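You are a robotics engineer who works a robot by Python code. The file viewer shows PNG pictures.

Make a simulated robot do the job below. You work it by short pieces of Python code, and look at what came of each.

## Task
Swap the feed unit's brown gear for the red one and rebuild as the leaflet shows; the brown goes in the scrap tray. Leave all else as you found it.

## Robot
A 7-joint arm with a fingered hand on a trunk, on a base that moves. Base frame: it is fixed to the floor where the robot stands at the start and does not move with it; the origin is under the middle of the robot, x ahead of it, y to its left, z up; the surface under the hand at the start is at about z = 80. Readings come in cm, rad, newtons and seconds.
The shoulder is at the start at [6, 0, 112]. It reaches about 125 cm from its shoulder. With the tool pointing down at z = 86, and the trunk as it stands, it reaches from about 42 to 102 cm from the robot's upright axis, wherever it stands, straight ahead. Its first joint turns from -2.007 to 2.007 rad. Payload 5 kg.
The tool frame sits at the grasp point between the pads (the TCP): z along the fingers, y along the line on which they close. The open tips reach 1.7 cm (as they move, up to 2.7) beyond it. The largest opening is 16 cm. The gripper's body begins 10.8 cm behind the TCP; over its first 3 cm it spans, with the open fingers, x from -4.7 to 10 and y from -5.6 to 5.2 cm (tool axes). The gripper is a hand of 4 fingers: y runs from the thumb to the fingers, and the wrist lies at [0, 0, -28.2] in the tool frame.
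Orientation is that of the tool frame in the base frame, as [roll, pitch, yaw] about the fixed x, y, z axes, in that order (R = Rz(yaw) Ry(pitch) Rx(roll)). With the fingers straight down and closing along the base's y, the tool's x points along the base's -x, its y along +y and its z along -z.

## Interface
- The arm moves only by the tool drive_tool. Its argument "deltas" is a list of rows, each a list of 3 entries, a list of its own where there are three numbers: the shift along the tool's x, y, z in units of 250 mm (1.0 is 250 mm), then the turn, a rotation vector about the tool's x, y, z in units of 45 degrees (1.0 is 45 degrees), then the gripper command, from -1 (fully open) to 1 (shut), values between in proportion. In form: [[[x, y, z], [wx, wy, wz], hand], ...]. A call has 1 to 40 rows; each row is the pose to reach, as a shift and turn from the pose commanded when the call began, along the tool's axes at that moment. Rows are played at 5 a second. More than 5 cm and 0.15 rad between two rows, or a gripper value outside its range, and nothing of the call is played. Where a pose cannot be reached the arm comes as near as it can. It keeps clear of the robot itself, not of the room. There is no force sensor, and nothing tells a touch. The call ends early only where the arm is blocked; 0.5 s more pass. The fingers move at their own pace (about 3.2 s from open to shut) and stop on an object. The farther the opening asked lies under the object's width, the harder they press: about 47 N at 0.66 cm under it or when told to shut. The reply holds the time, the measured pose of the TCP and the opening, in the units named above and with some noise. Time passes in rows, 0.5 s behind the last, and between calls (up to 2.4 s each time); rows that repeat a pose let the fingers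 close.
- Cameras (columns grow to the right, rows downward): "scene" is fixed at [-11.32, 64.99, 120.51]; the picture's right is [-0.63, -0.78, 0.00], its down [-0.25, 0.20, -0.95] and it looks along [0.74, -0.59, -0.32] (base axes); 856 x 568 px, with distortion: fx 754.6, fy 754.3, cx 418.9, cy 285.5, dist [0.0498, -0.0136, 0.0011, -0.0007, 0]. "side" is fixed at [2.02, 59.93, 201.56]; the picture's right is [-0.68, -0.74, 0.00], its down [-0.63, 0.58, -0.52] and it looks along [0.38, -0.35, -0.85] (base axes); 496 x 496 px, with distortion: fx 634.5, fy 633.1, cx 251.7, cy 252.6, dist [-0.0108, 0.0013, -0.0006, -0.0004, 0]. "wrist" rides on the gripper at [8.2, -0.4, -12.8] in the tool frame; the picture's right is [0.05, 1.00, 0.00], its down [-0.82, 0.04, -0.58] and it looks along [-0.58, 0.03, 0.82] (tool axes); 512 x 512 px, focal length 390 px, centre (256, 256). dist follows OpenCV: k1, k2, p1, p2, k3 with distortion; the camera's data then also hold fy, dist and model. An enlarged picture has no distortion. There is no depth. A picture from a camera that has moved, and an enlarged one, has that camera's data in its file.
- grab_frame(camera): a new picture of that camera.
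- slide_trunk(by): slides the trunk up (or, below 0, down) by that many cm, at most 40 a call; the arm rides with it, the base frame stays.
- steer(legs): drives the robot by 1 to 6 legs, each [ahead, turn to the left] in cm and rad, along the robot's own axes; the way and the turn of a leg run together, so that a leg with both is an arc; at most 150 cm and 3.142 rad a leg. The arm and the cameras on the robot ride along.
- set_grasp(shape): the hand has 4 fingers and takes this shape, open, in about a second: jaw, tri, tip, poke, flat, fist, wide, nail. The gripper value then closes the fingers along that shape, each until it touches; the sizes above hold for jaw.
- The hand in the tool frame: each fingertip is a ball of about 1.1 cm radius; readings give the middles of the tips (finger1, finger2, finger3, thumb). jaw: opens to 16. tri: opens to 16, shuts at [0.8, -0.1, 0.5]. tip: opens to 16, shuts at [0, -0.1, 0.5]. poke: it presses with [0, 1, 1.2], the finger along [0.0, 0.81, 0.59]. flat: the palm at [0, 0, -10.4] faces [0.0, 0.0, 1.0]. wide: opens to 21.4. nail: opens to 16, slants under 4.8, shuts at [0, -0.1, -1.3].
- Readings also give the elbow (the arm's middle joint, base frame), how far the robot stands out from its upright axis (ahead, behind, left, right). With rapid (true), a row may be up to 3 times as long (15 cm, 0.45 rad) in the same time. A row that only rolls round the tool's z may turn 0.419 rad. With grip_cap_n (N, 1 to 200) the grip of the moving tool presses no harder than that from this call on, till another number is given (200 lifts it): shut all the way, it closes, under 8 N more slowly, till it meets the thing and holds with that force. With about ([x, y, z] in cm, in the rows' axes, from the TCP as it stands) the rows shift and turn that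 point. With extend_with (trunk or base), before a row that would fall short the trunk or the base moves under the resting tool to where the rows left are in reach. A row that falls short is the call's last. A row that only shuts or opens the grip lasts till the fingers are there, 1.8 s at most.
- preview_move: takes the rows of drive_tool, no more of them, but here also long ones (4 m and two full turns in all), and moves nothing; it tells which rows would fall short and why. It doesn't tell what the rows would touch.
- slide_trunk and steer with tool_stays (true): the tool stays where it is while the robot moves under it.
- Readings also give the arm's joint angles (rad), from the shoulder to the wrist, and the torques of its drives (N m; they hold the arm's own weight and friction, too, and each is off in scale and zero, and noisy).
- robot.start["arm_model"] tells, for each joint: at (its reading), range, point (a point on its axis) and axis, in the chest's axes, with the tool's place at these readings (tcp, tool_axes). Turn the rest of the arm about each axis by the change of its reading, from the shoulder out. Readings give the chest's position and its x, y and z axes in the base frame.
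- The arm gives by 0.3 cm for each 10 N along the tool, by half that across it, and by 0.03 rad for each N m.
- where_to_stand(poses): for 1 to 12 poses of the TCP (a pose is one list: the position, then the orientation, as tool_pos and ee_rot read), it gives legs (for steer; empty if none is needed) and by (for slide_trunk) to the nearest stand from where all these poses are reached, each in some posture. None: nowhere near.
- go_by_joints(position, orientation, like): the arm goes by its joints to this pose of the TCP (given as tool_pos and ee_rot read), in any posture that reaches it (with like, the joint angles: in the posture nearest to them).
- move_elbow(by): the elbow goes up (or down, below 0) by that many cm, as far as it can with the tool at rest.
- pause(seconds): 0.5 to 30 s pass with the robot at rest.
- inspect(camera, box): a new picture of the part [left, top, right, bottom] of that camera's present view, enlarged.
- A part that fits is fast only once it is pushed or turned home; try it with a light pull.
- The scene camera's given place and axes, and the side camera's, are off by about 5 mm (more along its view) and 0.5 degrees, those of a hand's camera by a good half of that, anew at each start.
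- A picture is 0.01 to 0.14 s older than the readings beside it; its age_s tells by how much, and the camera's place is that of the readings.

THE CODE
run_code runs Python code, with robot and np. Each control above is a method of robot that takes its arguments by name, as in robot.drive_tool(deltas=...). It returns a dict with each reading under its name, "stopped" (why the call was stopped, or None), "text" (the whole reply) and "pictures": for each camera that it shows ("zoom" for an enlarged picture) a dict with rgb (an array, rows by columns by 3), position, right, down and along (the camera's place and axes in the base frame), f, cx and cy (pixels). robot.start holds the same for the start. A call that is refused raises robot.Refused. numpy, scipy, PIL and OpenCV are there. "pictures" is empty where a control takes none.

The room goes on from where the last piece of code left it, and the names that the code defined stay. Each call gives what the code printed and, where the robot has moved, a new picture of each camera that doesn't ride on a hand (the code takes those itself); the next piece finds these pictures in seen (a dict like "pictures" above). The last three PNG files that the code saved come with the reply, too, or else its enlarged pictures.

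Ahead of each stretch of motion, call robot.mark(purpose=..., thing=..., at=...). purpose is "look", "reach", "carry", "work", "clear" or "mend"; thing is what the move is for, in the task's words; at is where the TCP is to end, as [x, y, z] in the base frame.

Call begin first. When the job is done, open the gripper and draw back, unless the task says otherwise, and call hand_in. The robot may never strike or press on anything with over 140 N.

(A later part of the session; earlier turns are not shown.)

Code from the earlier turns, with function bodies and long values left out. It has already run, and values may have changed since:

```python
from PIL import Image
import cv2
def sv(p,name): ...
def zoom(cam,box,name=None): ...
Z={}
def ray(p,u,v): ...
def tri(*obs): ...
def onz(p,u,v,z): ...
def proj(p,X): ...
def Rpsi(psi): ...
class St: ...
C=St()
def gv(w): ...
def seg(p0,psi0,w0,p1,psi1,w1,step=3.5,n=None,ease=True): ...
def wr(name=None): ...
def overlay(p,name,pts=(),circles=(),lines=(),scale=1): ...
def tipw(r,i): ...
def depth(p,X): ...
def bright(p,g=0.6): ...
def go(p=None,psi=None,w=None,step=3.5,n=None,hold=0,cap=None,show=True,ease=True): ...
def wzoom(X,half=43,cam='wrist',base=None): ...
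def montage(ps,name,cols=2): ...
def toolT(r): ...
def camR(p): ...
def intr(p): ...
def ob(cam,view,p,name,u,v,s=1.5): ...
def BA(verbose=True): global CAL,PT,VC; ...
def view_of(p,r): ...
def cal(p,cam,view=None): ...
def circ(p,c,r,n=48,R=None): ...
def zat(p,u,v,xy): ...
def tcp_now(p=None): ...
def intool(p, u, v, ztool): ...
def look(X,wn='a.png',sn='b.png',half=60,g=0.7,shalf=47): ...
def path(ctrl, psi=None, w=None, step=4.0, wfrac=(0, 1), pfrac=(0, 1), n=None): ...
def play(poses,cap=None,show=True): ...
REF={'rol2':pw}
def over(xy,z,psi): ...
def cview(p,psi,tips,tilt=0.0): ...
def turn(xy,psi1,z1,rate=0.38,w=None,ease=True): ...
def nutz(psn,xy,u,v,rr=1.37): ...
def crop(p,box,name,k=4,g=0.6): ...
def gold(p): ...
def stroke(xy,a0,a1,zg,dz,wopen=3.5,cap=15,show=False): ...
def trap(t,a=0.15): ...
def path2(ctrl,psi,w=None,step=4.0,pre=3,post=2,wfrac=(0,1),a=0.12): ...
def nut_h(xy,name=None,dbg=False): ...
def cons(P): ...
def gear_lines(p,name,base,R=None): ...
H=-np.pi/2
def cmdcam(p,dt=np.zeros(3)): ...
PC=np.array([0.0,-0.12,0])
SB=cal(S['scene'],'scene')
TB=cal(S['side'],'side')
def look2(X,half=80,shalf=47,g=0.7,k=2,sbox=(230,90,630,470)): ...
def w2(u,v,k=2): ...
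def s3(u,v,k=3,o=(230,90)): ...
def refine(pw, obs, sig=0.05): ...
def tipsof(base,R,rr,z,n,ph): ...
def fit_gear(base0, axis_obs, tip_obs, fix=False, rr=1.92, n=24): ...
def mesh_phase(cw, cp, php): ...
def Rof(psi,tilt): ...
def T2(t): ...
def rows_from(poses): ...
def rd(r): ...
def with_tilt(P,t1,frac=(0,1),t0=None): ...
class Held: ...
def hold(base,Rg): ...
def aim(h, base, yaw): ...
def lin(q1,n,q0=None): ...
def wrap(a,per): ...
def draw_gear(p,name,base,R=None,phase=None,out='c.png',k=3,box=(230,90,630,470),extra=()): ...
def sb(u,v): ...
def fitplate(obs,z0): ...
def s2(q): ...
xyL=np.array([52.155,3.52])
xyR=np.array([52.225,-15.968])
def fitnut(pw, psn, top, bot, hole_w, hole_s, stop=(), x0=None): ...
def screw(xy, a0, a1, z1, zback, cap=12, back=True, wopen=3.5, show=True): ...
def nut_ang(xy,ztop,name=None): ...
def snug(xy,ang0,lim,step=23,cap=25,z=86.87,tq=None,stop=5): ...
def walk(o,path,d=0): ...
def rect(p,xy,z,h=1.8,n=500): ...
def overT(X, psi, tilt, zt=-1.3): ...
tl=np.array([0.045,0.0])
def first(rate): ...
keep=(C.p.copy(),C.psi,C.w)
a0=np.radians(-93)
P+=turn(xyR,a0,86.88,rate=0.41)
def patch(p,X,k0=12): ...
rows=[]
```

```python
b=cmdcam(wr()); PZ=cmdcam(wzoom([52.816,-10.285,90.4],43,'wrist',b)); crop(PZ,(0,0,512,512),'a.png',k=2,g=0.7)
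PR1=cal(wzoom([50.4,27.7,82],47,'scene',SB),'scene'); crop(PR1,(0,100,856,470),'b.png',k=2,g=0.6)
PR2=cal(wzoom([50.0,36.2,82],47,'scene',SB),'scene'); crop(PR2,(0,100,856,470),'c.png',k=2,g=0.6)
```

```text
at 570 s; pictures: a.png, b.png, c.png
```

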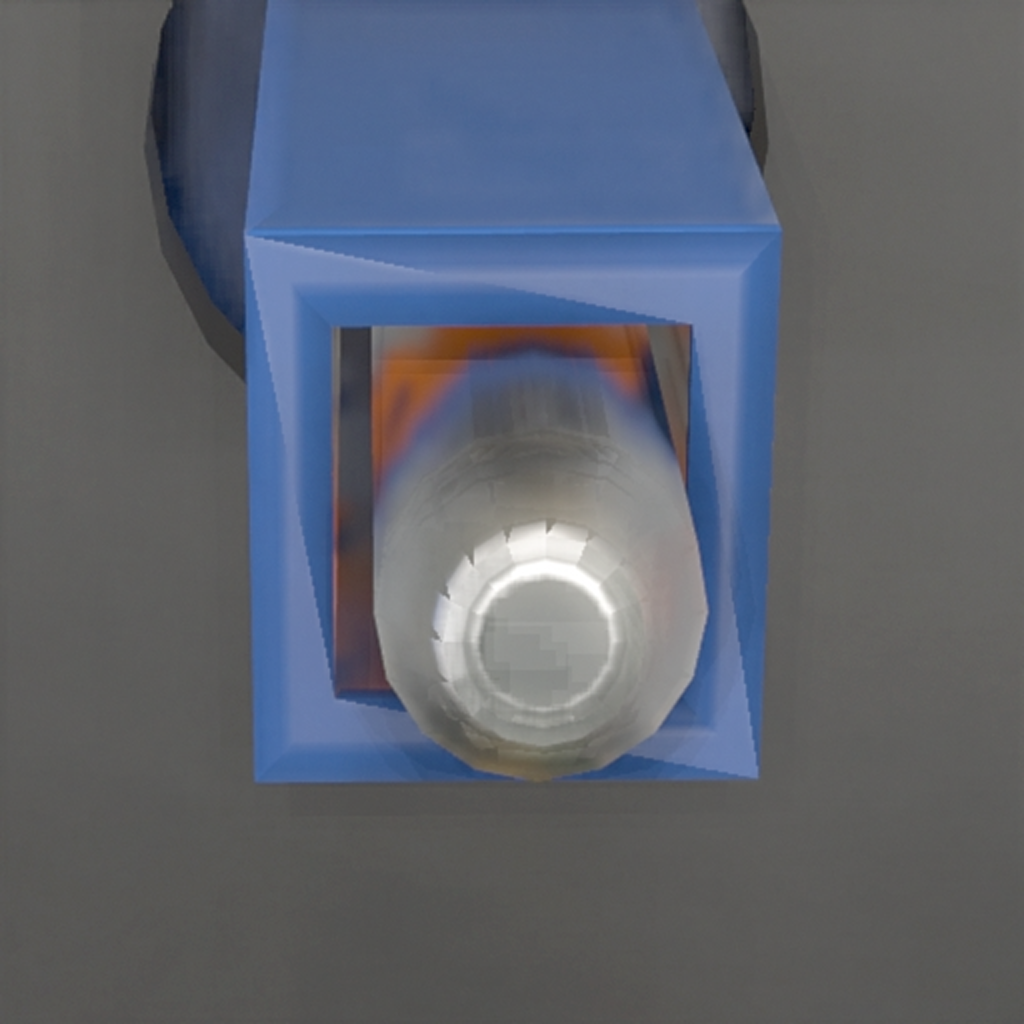

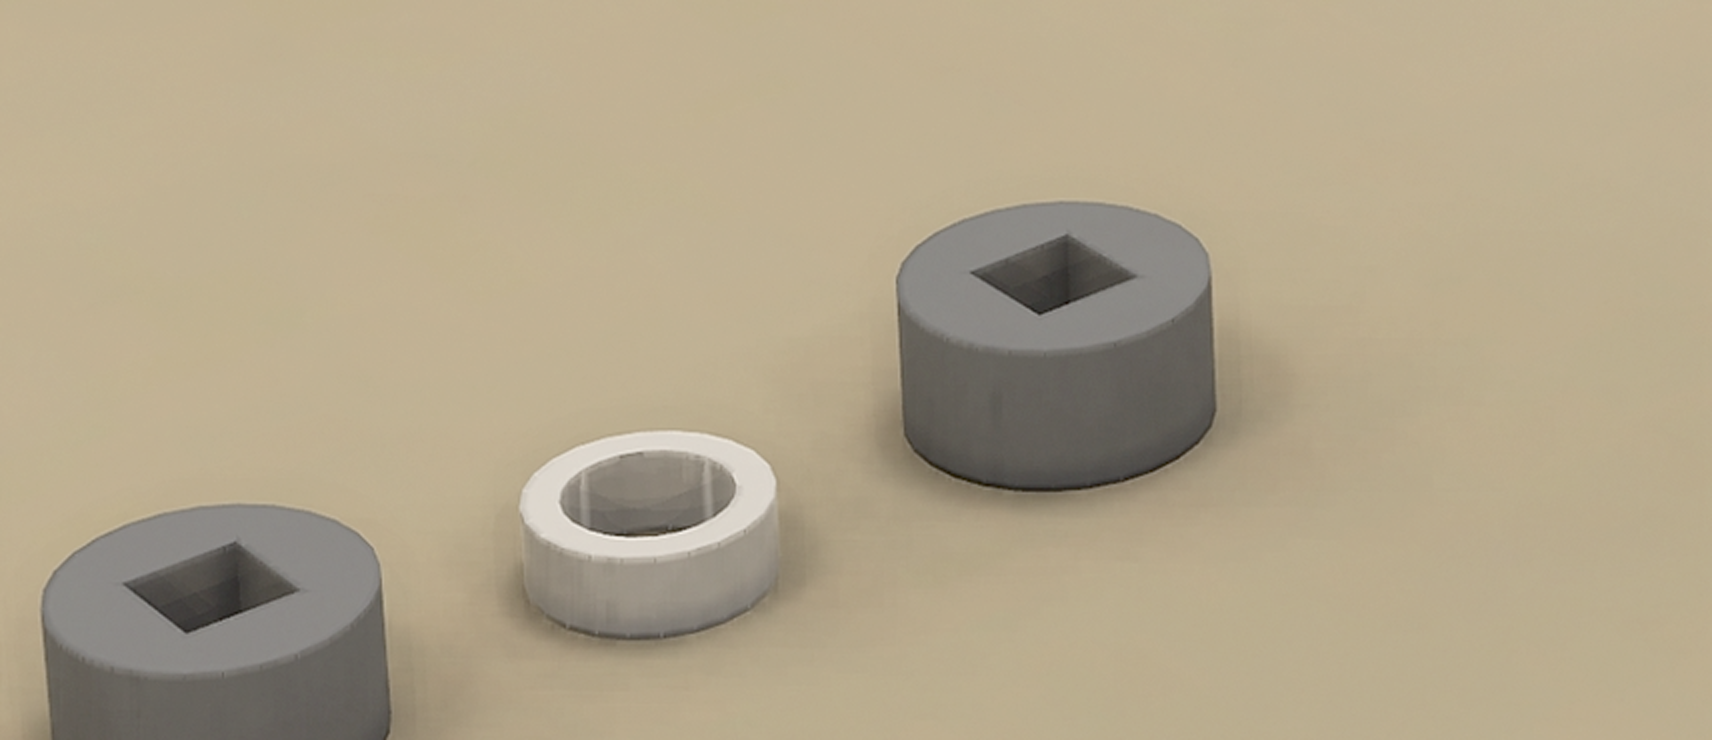

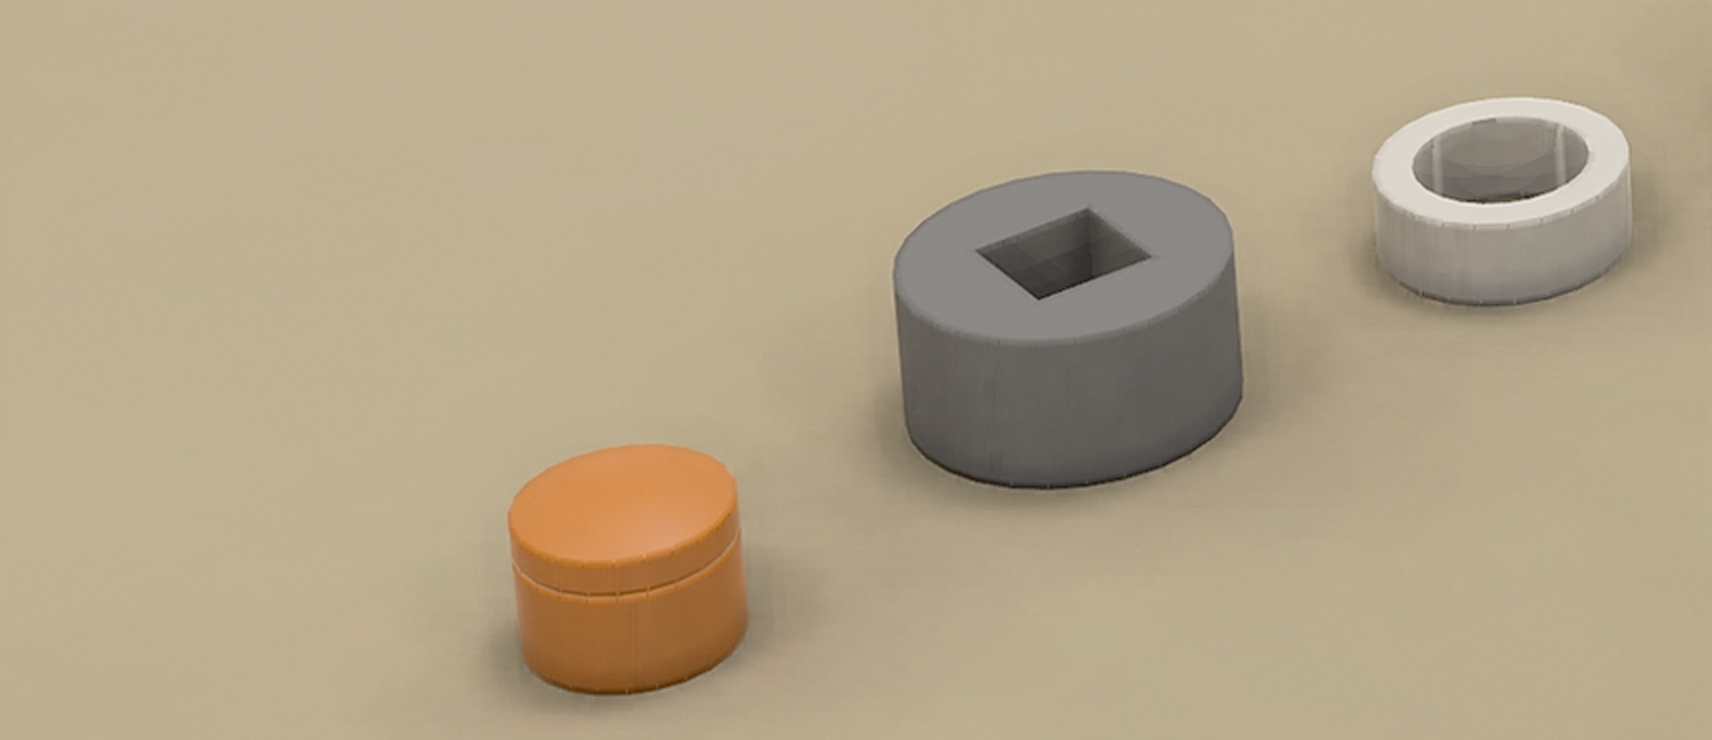

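```python
def sq(p,cs,z,conv=w2):
    Q=np.array([onz(p,*conv(*c),z) for c in cs]); c=Q.mean(0)
    an=np.array([np.arctan2(q[1]-c[1],q[0]-c[0]) for q in Q]); yaw=np.degrees(np.angle(np.sum(np.exp(4j*(an-np.pi/4))))/4)
    print('centre',c,'yaw',round(yaw,2),'sides',np.linalg.norm(np.diff(np.r_[Q,Q[:1]],axis=0),axis=1)); return c,yaw
sq(PZ,[(245,234),(781,231),(758,778),(255,782)],90.47); sq(PZ,[(332,326),(692,324),(683,694),(335,697)],90.47); print('pin',onz(PZ,*w2(545,640),91.31))
R1=sq(PR1,[(971,272),(1068,234),(1137,276),(1040,315)],82.2,sb)
R2=sq(PR2,[(976,251),(1089,207),(1152,256),(1039,300)],82.2,sb)
print('spacer',onz(PR1,*sb(648,493),81.62),'cap',onz(PR2,*sb(623,505),81.95))
for k in ('rol1','rol1_up','rol2','rol2_up','spacer'): print(k,type(REF[k]))
```

```text
centre [ 52.806 -10.264  90.47 ] yaw 0.22 sides [0.987 0.987 0.988 0.991]
centre [ 52.808 -10.263  90.47 ] yaw 0.35 sides [0.67  0.668 0.677 0.671]
pin [ 52.852 -10.277  91.31 ]
centre [50.515 25.511 82.2  ] yaw 2.09 sides [1.065 1.057 1.066 1.064]
centre [50.442 33.967 82.2  ] yaw 1.36 sides [1.086 1.06  1.075 1.051]
spacer [50.371 29.827 81.62 ] cap [49.572 38.42  81.95 ]
rol1 <class 'dict'>
rol1_up <class 'dict'>
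rol2 <class 'dict'>
rol2_up <class 'dict'>
spacer <class 'dict'>
at 570 s; pictures: none, as the robot has not moved
```

```python
ps=H+np.radians(R1[1]-0.25); gp=overT([R1[0][0]-0.02,R1[0][1]+0.03,80.78],ps,tl); print(gp)
robot.mark(purpose='reach',thing='first roller',at=gp.tolist())
P=path([C.p+[0,0,6.3],[52.1,-11,94.4],[51,14,93.5],gp+[0,0,6.5],gp],ps,3.8,step=3.8)
P=with_tilt(P,tl,(0.3,0.8)); print(len(P),[np.round(q[0],1).tolist() for q in P])
assert all(q[0][2]>92.3 for q in P if -13.5<q[0][1]<-7)
play(P,cap=10)
pw,psn=look2([*R1[0][:2],81.8],half=70)
```

```text
[50.663 25.527 80.78 ]
22 [[52.3, -16.0, 87.2], [52.3, -16.0, 88.1], [52.3, -16.0, 89.6], [52.3, -15.8, 91.6], [52.3, -14.4, 93.4], [52.1, -11.7, 94.0], [52.0, -8.7, 94.1], [51.9, -5.4, 94.1], [51.7, -1.9, 94.1], [51.5, 1.7, 93.9], [51.4, 5.4, 93.7], [51.2, 9.1, 93.4], [51.1, 12.6, 92.8], [51.0, 16.0, 91.9], [50.9, 19.1, 90.7], [50.8, 21.8, 89.2], [50.7, 23.9, 87.5], [50.7, 25.2, 85.5], [50.7, 25.5, 83.5], [50.7, 25.5, 82.0], [50.7, 25.5, 81.1], [50.7, 25.5, 80.8]]
t 574.5 stop None pos [50.7  25.56 80.73] cmd [50.663 25.527 80.78 ] psi -1.539 tilt [0.045 0.   ] roterr [-0.002  0.003  0.001] w 3.79 / 3.8
   tips [[3.02, 12.54, -1.5], [0.0, 3.02, -1.2], [-3.0, 12.37, -1.46], [0.01, -3.14, -1.38]] 
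   tq [-3.03, -33.0, 1.29, -6.87, -0.23, -0.46, 0.1]
at 574 s; pictures: scene, side, a.png, b.png
```

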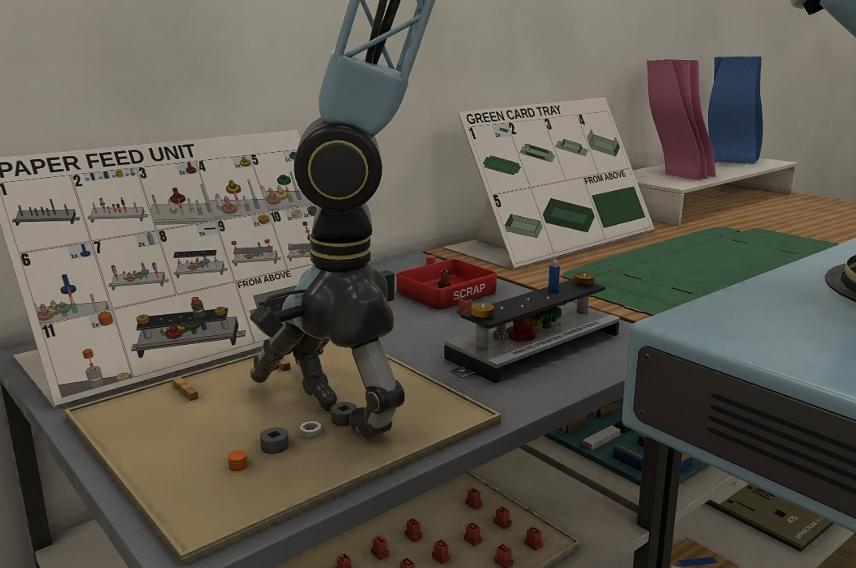

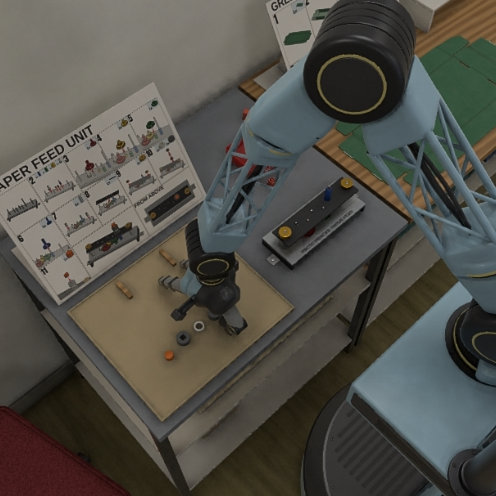

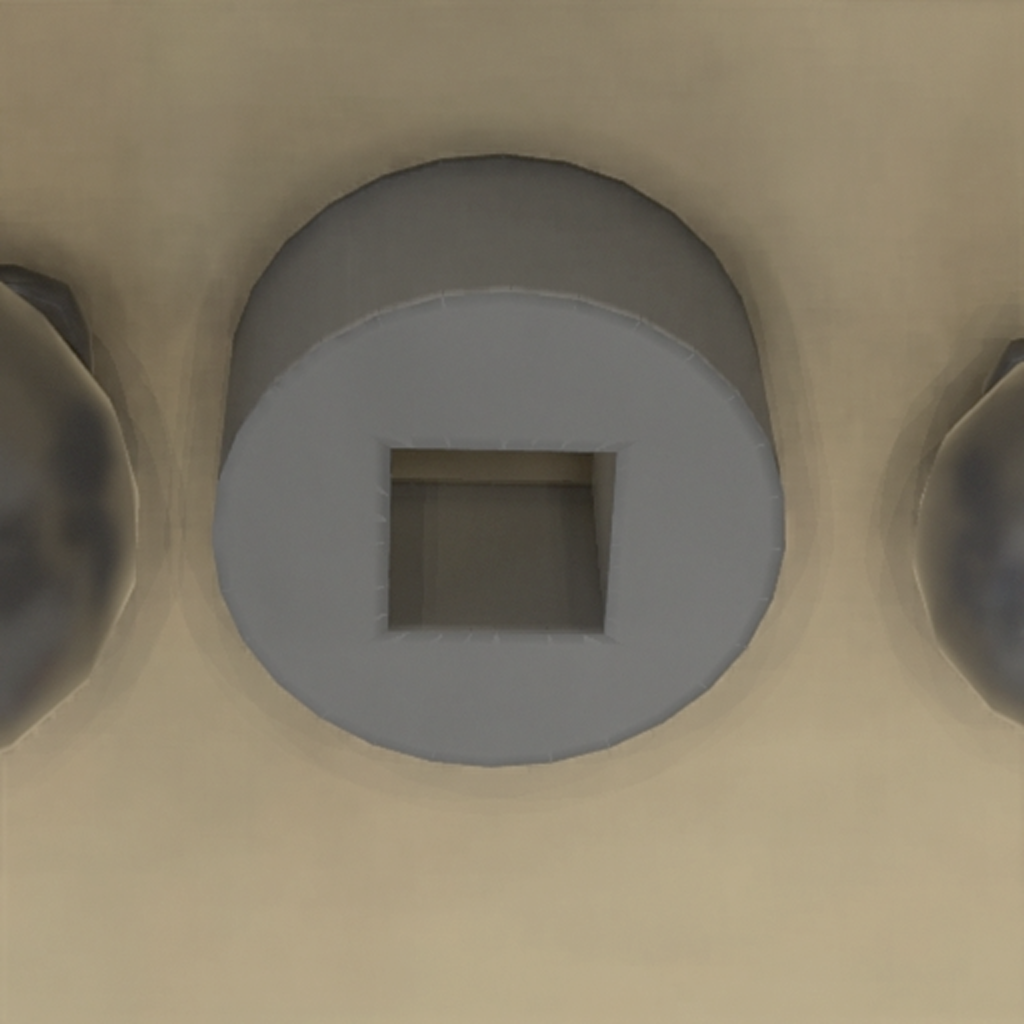

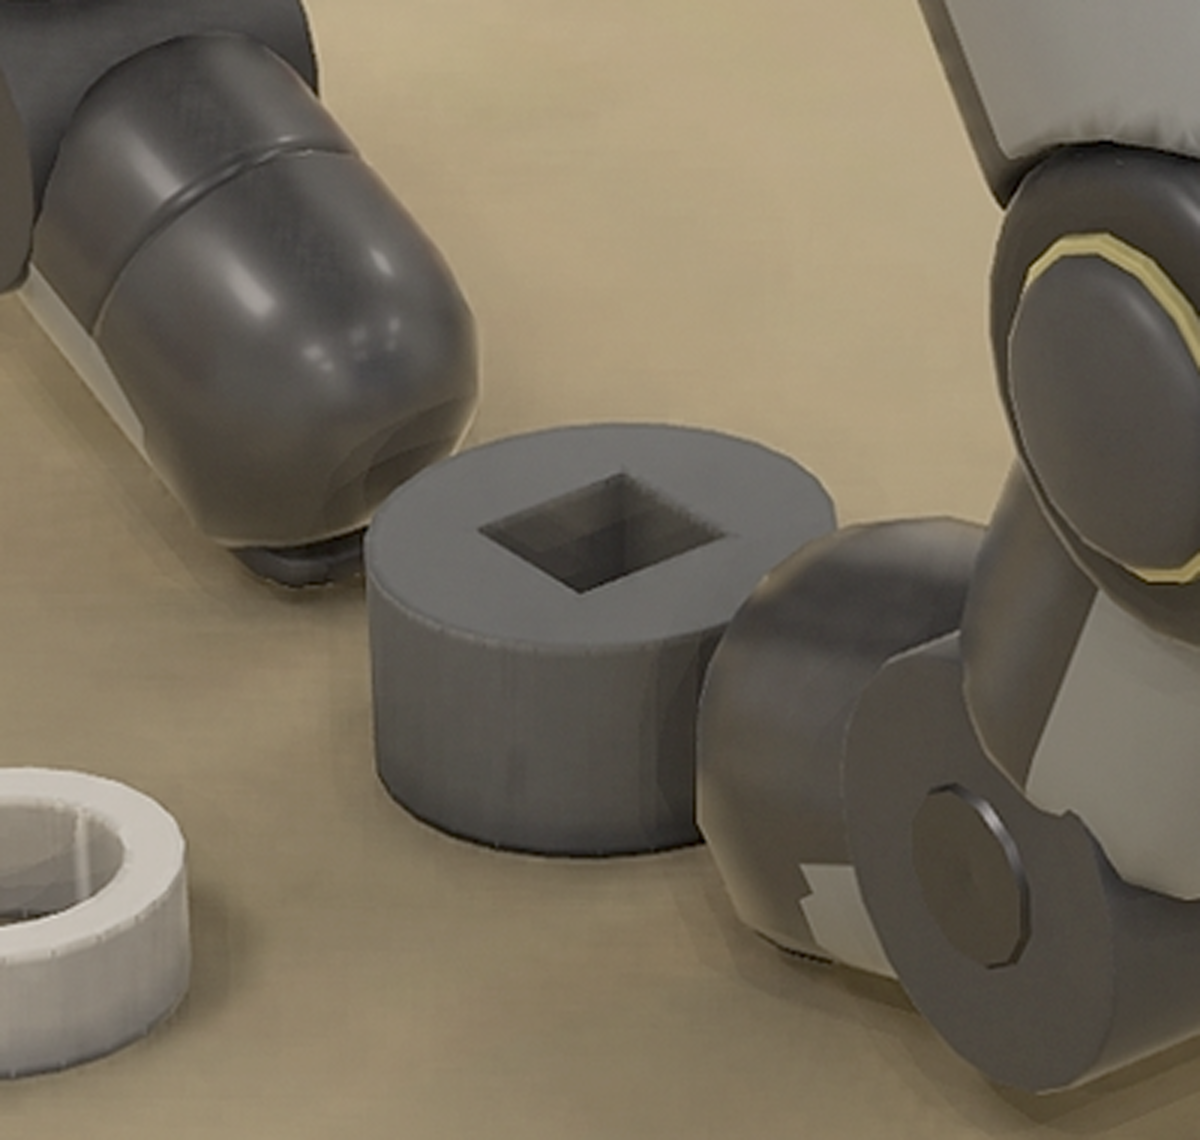

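```python
c,yw=sq(pw,[(390,447),(617,452),(605,633),(388,630)],82.2)
print(tri((pw,*w2(500,542)),(psn,*s3(602,532))))
REF['rol1_mat']=(pw,psn,C.p.copy(),C.psi,tl.copy())
def pick_and_carry(g,ps,hp,ps1,tl,cap,zc=94.0,w0=3.8):
    P=[(g,ps,w0-0.35,tl),(g,ps,0.0,tl),(g+[0,0,0.8],ps,0.0,tl),(g+[0,0,1.9],ps,0.0,tl)]
    keep=(C.p.copy(),C.psi,C.w); C.p=P[-1][0].copy(); C.w=0.0; C.psi=ps
    ctrl=np.array([C.p,g+[0,0,8],[51.5,10,zc+0.3],[hp[0],hp[1]+3,zc+0.3],[hp[0],hp[1],zc],hp])
    D=np.array([q[0] for q in path(list(ctrl[1:]),ps1,0.0,n=400)]); D=np.r_[[C.p],D]; C.p,C.psi,C.w=keep
    s=np.r_[0,np.cumsum(np.linalg.norm(np.diff(D,axis=0),axis=1))]; L=s[-1]
    d=0; v=1.1; Q=[]
    while d<L-1e-6:
        v=min(v+0.5,3.8,max(0.25,np.sqrt(2*0.28*(L-d)))); d=min(L,d+v)
        if L-d<0.1: d=L
        t=np.clip((d/L-0.15)/0.6,0,1)
        Q.append((np.array([np.interp(d,s,D[:,k]) for k in range(3)]),ps+(ps1-ps)*t*t*(3-2*t),0.0,tl))
    return P+Q
PC[:]=[0.02,-0.13,0]
g=overT([c[0],c[1],80.78],C.psi,tl); print(g-C.p)
ps1=C.psi+np.radians(0.25-yw); hp=overT([52.806,-10.264,90.8],ps1,tl)
robot.mark(purpose='carry',thing='first roller',at=[hp[0],hp[1],86.85])
P=pick_and_carry(g,C.psi,hp,ps1,tl,10); print([np.round(q[0],2).tolist() for q in P])
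```

```text
centre [50.434 25.607 82.2  ] yaw 2.0 sides [1.08  1.068 1.079 1.074]
(array([50.426, 25.596, 82.237]), [0.033, 0.033])
[-0.041  0.067  0.   ]
[[50.62, 25.59, 80.78], [50.62, 25.59, 80.78], [50.62, 25.59, 81.58], [50.62, 25.59, 82.68], [50.62, 25.59, 84.28], [50.64, 25.37, 86.36], [50.72, 23.94, 88.48], [50.86, 21.3, 90.09], [51.05, 17.99, 91.47], [51.27, 14.37, 92.61], [51.51, 10.67, 93.45], [51.78, 7.08, 93.99], [52.05, 3.74, 94.25], [52.3, 0.69, 94.3], [52.54, -2.07, 94.29], [52.73, -4.53, 94.27], [52.89, -6.7, 94.24], [52.99, -8.57, 94.17], [52.99, -9.96, 93.57], [52.99, -10.27, 92.37], [52.99, -10.28, 91.43], [52.99, -10.28, 90.8]]
at 574 s; pictures: none, as the robot has not moved
```

```python
def soft(P,zs):
    q=P[-1]; P=[p for p in P[:-4]]+[p for p in P[-4:] if p[0][2]>zs[0]+0.6]
    return P+[(np.r_[q[0][:2],z],*q[1:]) for z in zs]
P=soft(P,[91.7,91.2,90.9,90.8]); print([np.round(q[0],2).tolist() for q in P[-7:]])
play(P,cap=10)
pw,psn=look2([52.81,-10.27,91.0],half=70)
```

```text
[[52.99, -8.57, 94.17], [52.99, -9.96, 93.57], [52.99, -10.27, 92.37], [52.99, -10.28, 91.7], [52.99, -10.28, 91.2], [52.99, -10.28, 90.9], [52.99, -10.28, 90.8]]
t 579.8 stop None pos [ 53.05 -10.18  91.08] cmd [ 52.994 -10.284  90.8  ] psi -1.569 tilt [0.045 0.   ] roterr [-0.001  0.001  0.002] w 0.0 / 0.0
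   tips [[3.05, 9.46, 0.5], [-0.02, 0.7, -1.27], [-3.01, 9.4, 0.44], [0.0, -1.14, -1.45]] 
   tq [-2.68, -23.27, 2.34, -6.23, -0.04, -0.16, -0.07]
at 580 s; pictures: scene, side, a.png, b.png
```

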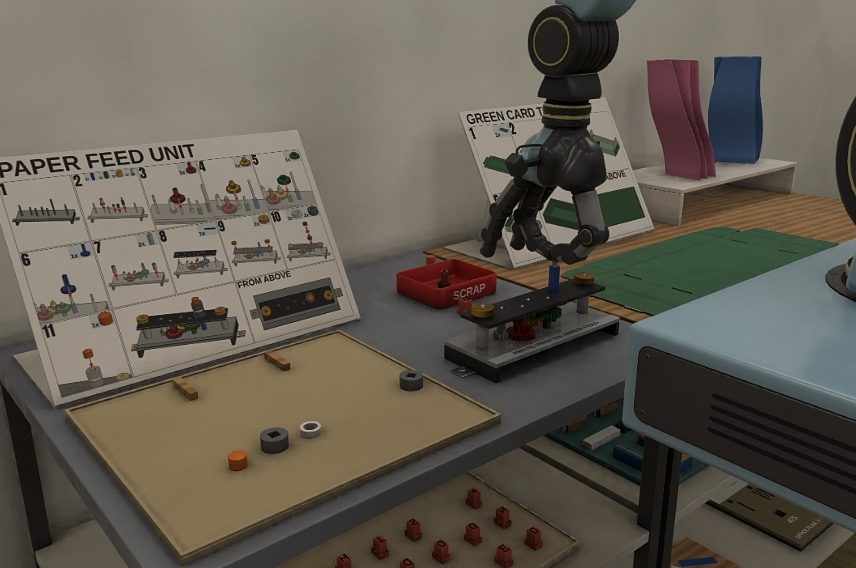

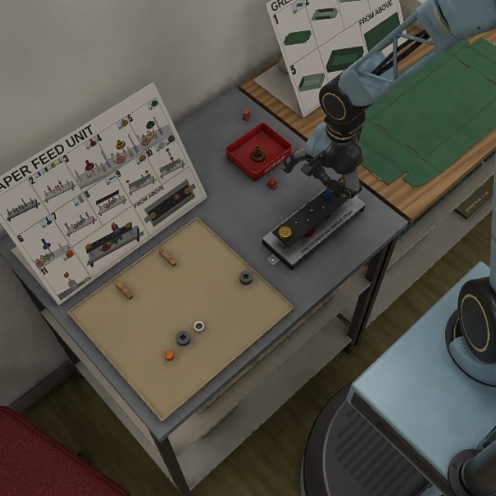

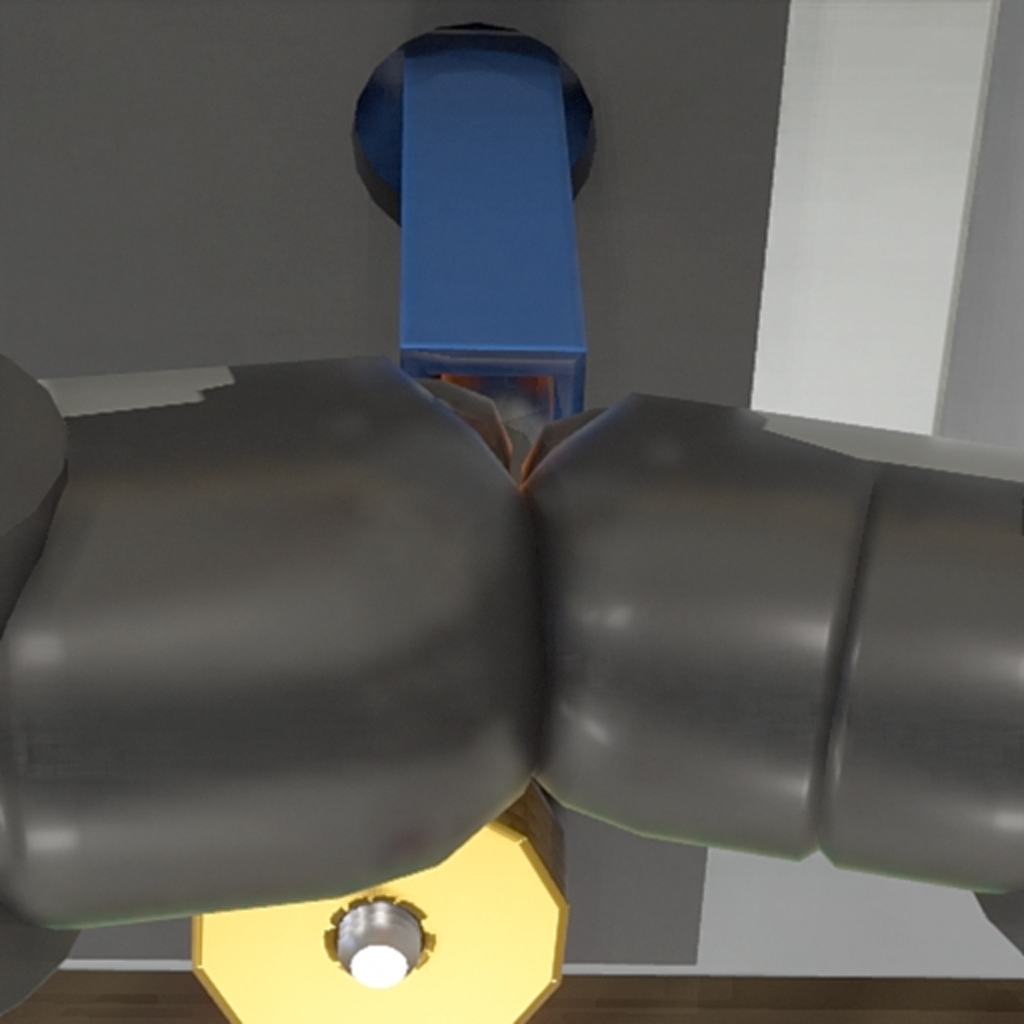

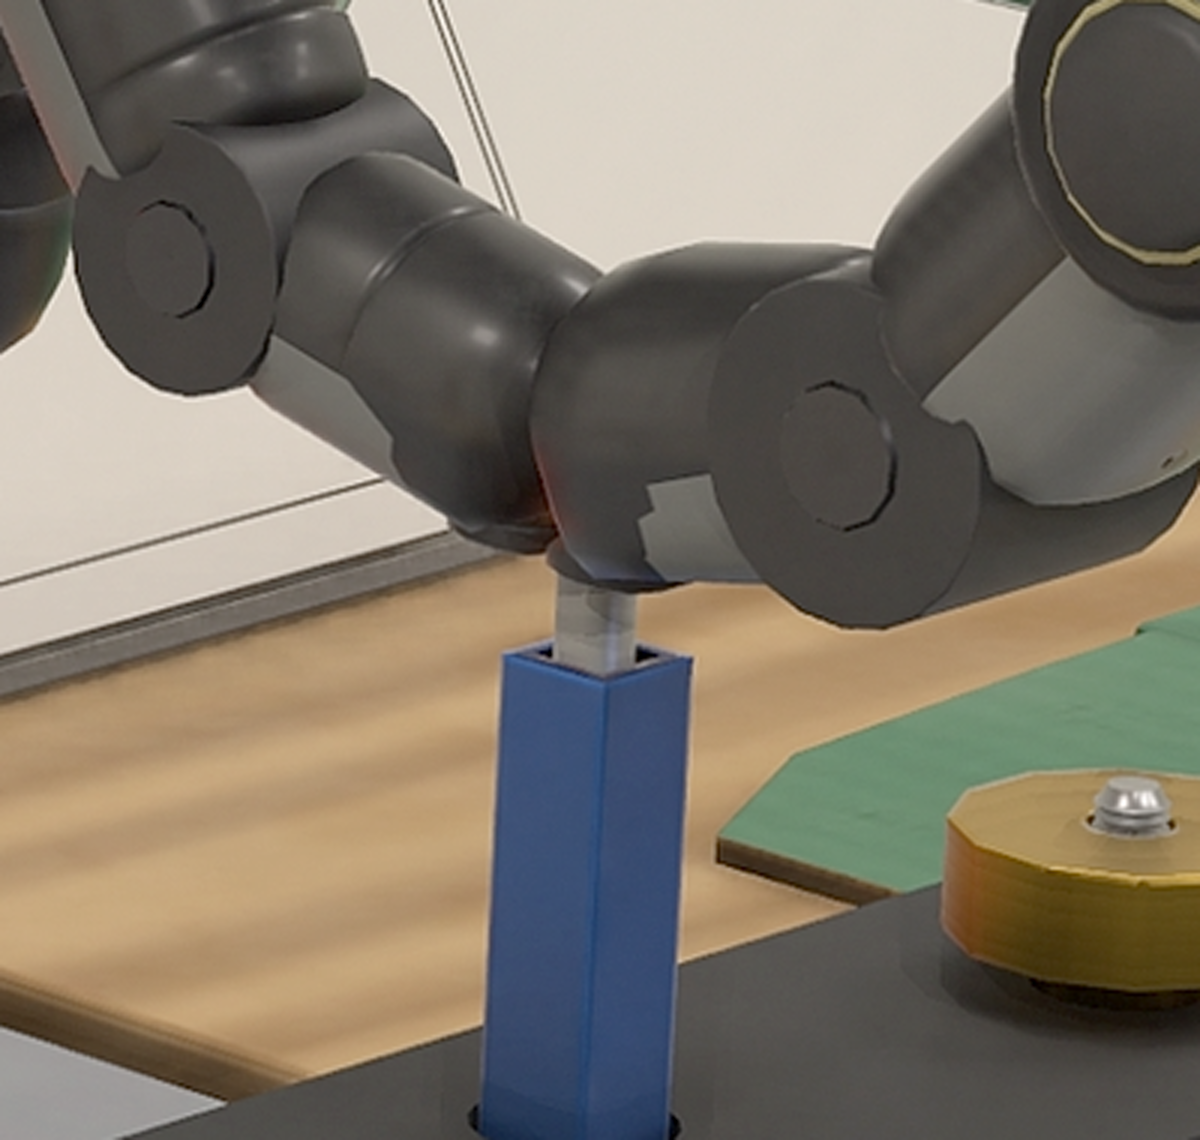

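```python
X0=onz(cal(seen['scene'],'scene'),411,376,82.2); print(X0)
PR1=cal(wzoom(X0,47,'scene',SB),'scene'); crop(PR1,(0,100,856,470),'b.png',k=2,g=0.6)
PT1=cal(wzoom(X0,41,'side',TB),'side'); crop(PT1,(0,0,496,496),'a.png',k=2,g=0.6)
```

```text
[52.046 15.082 82.2  ]
at 580 s; pictures: b.png, a.png
```

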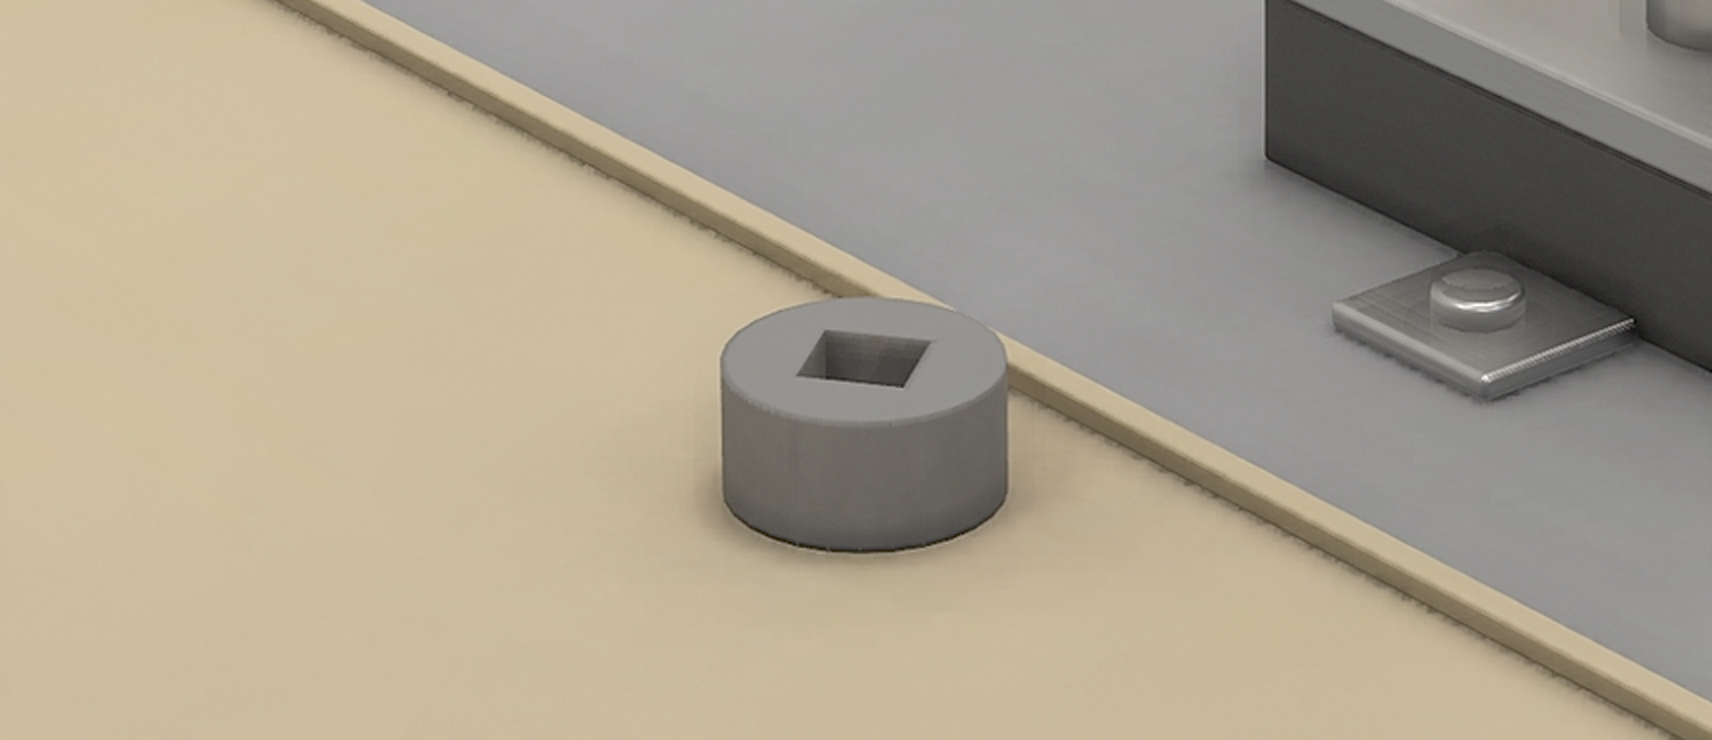

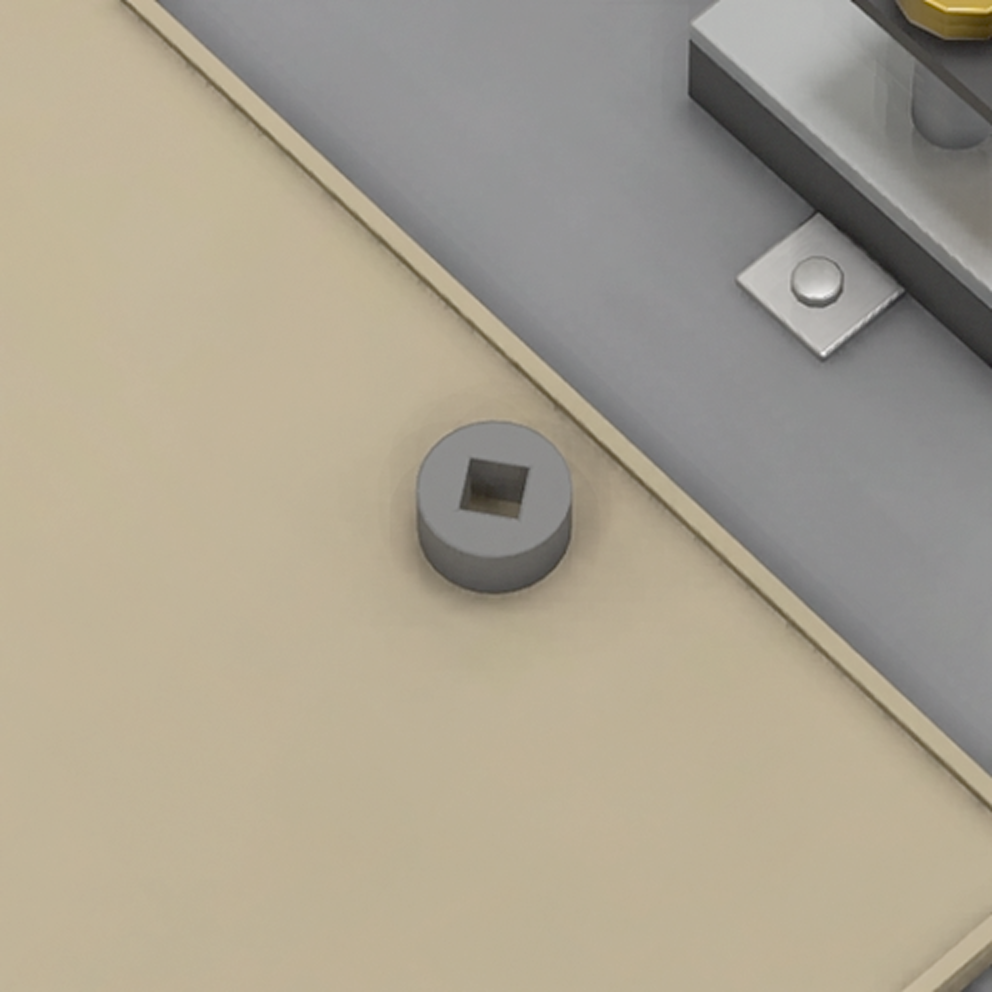

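```python
R1=sq(PR1,[(796,376),(826,329),(932,340),(904,388)],82.2,sb); sq(PT1,[(470,458),(530,466),(519,518),(459,509)],82.2)
print(tri((PR1,*sb(864.5,358)),(PT1,*w2(494.5,488))))
print('rim',onz(PT1,*w2(400,265),81.15),onz(PT1,*w2(800,625),81.15), onz(PT1,*w2(410,258),81.15))
print('table',tri((PR1,*sb(1266,157)),(PT1,*w2(688,95))))
for k in ('rol1_up','rol2_up'): print(k,REF[k]['f'],REF[k]['position'])
Image.fromarray(np.hstack([cv2.resize(np.asarray(bright(REF[k],0.7)['rgb']).astype(np.uint8),None,fx=1.5,fy=1.5,interpolation=cv2.INTER_CUBIC) for k in ('rol1_up','rol2_up')])).save('a.png')
```

```text
centre [52.24  14.903 82.2  ] yaw 36.41 sides [1.085 1.073 1.098 1.086]
centre [52.218 14.92  82.2  ] yaw 37.5 sides [1.088 1.083 1.087 1.064]
(array([52.203, 14.933, 82.224]), [0.0, 0.0])
rim [57.293 12.631 81.15 ] [46.888 12.419 81.15 ] [57.28  12.395 81.15 ]
table (array([56.891,  5.726, 80.052]), [0.002, 0.002])
rol1_up 907.3 [ 52.514  -2.514 105.16 ]
rol2_up 1247.6 [ 52.563  -2.474 105.1  ]
at 580 s; pictures: a.png
```

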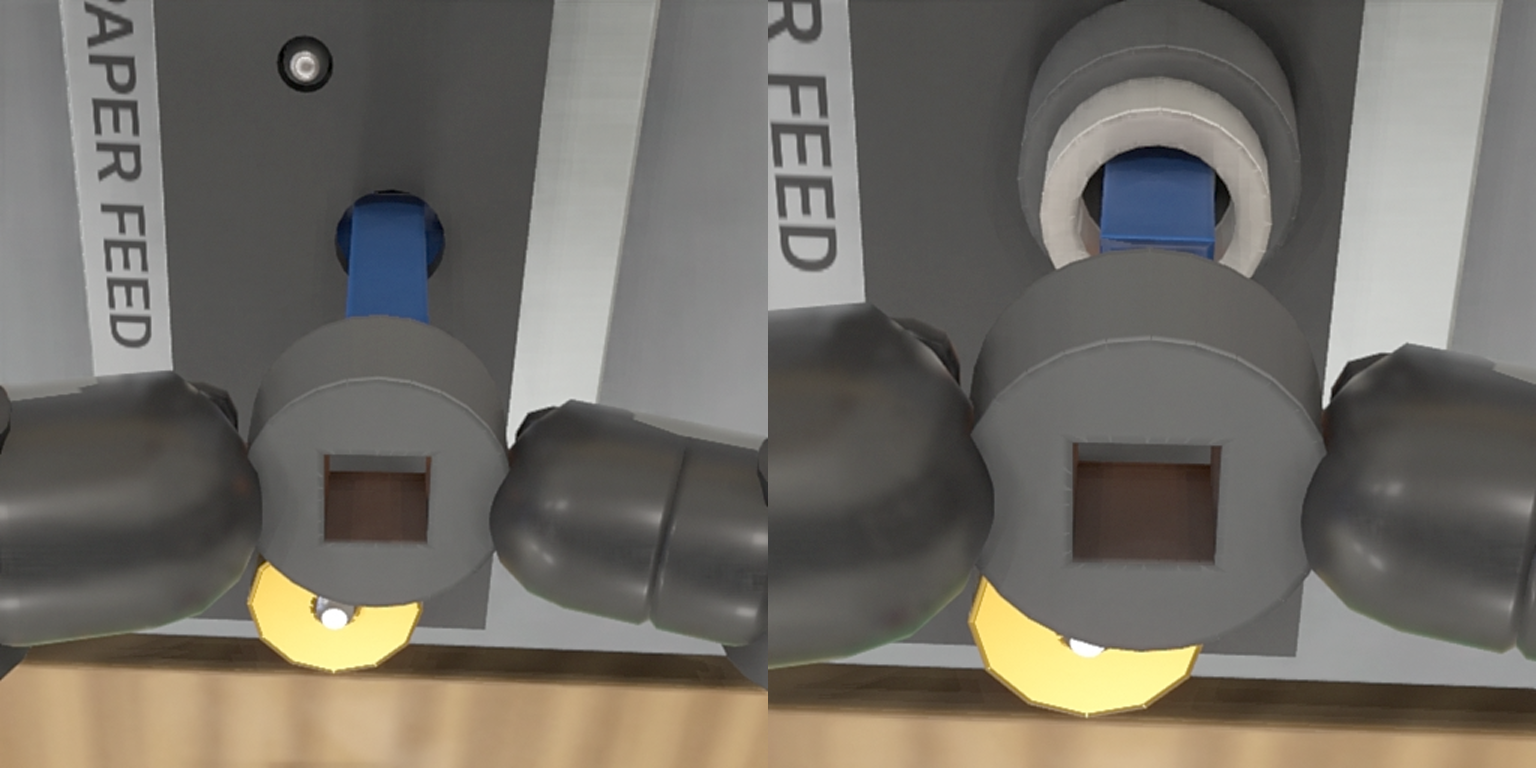

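```python
ps=np.radians(-79); gp=overT([52.2,14.95,80.78],ps,tl); print(gp)
robot.mark(purpose='mend',thing='first roller',at=gp.tolist())
P=path([C.p+[0,0,2.5],[52.6,-2,93.5],[52.4,10,92],gp+[0,0,6.5],gp],ps,3.8,step=3.5,wfrac=(0.1,0.5))
P=[(*q,tl) for q in P]; print(len(P),[np.round(q[0],1).tolist() for q in P])
play(P,cap=10)
pw,psn=look2([52.2,14.93,81.8],half=70)
```

```text
[52.389 14.966 80.78 ]
15 [[53.0, -10.3, 91.2], [53.0, -10.1, 92.5], [52.9, -8.4, 93.2], [52.8, -5.9, 93.4], [52.7, -3.0, 93.4], [52.6, 0.2, 93.2], [52.5, 3.6, 92.8], [52.5, 7.0, 92.2], [52.4, 10.3, 91.1], [52.4, 12.9, 89.3], [52.4, 14.4, 86.8], [52.4, 14.9, 84.4], [52.4, 15.0, 82.5], [52.4, 15.0, 81.2], [52.4, 15.0, 80.8]]
t 583.3 stop None pos [52.46 15.15 80.78] cmd [52.389 14.966 80.78 ] psi -1.379 tilt [0.045 0.   ] roterr [-0.     0.    -0.001] w 3.77 / 3.8
   tips [[2.99, 12.43, -1.52], [0.02, 3.02, -1.23], [-3.05, 12.48, -1.46], [0.0, -3.22, -1.41]] 
   tq [-2.05, -31.23, 2.41, -6.07, -0.02, -0.74, 0.09]
at 583 s; pictures: scene, side, a.png, b.png
```

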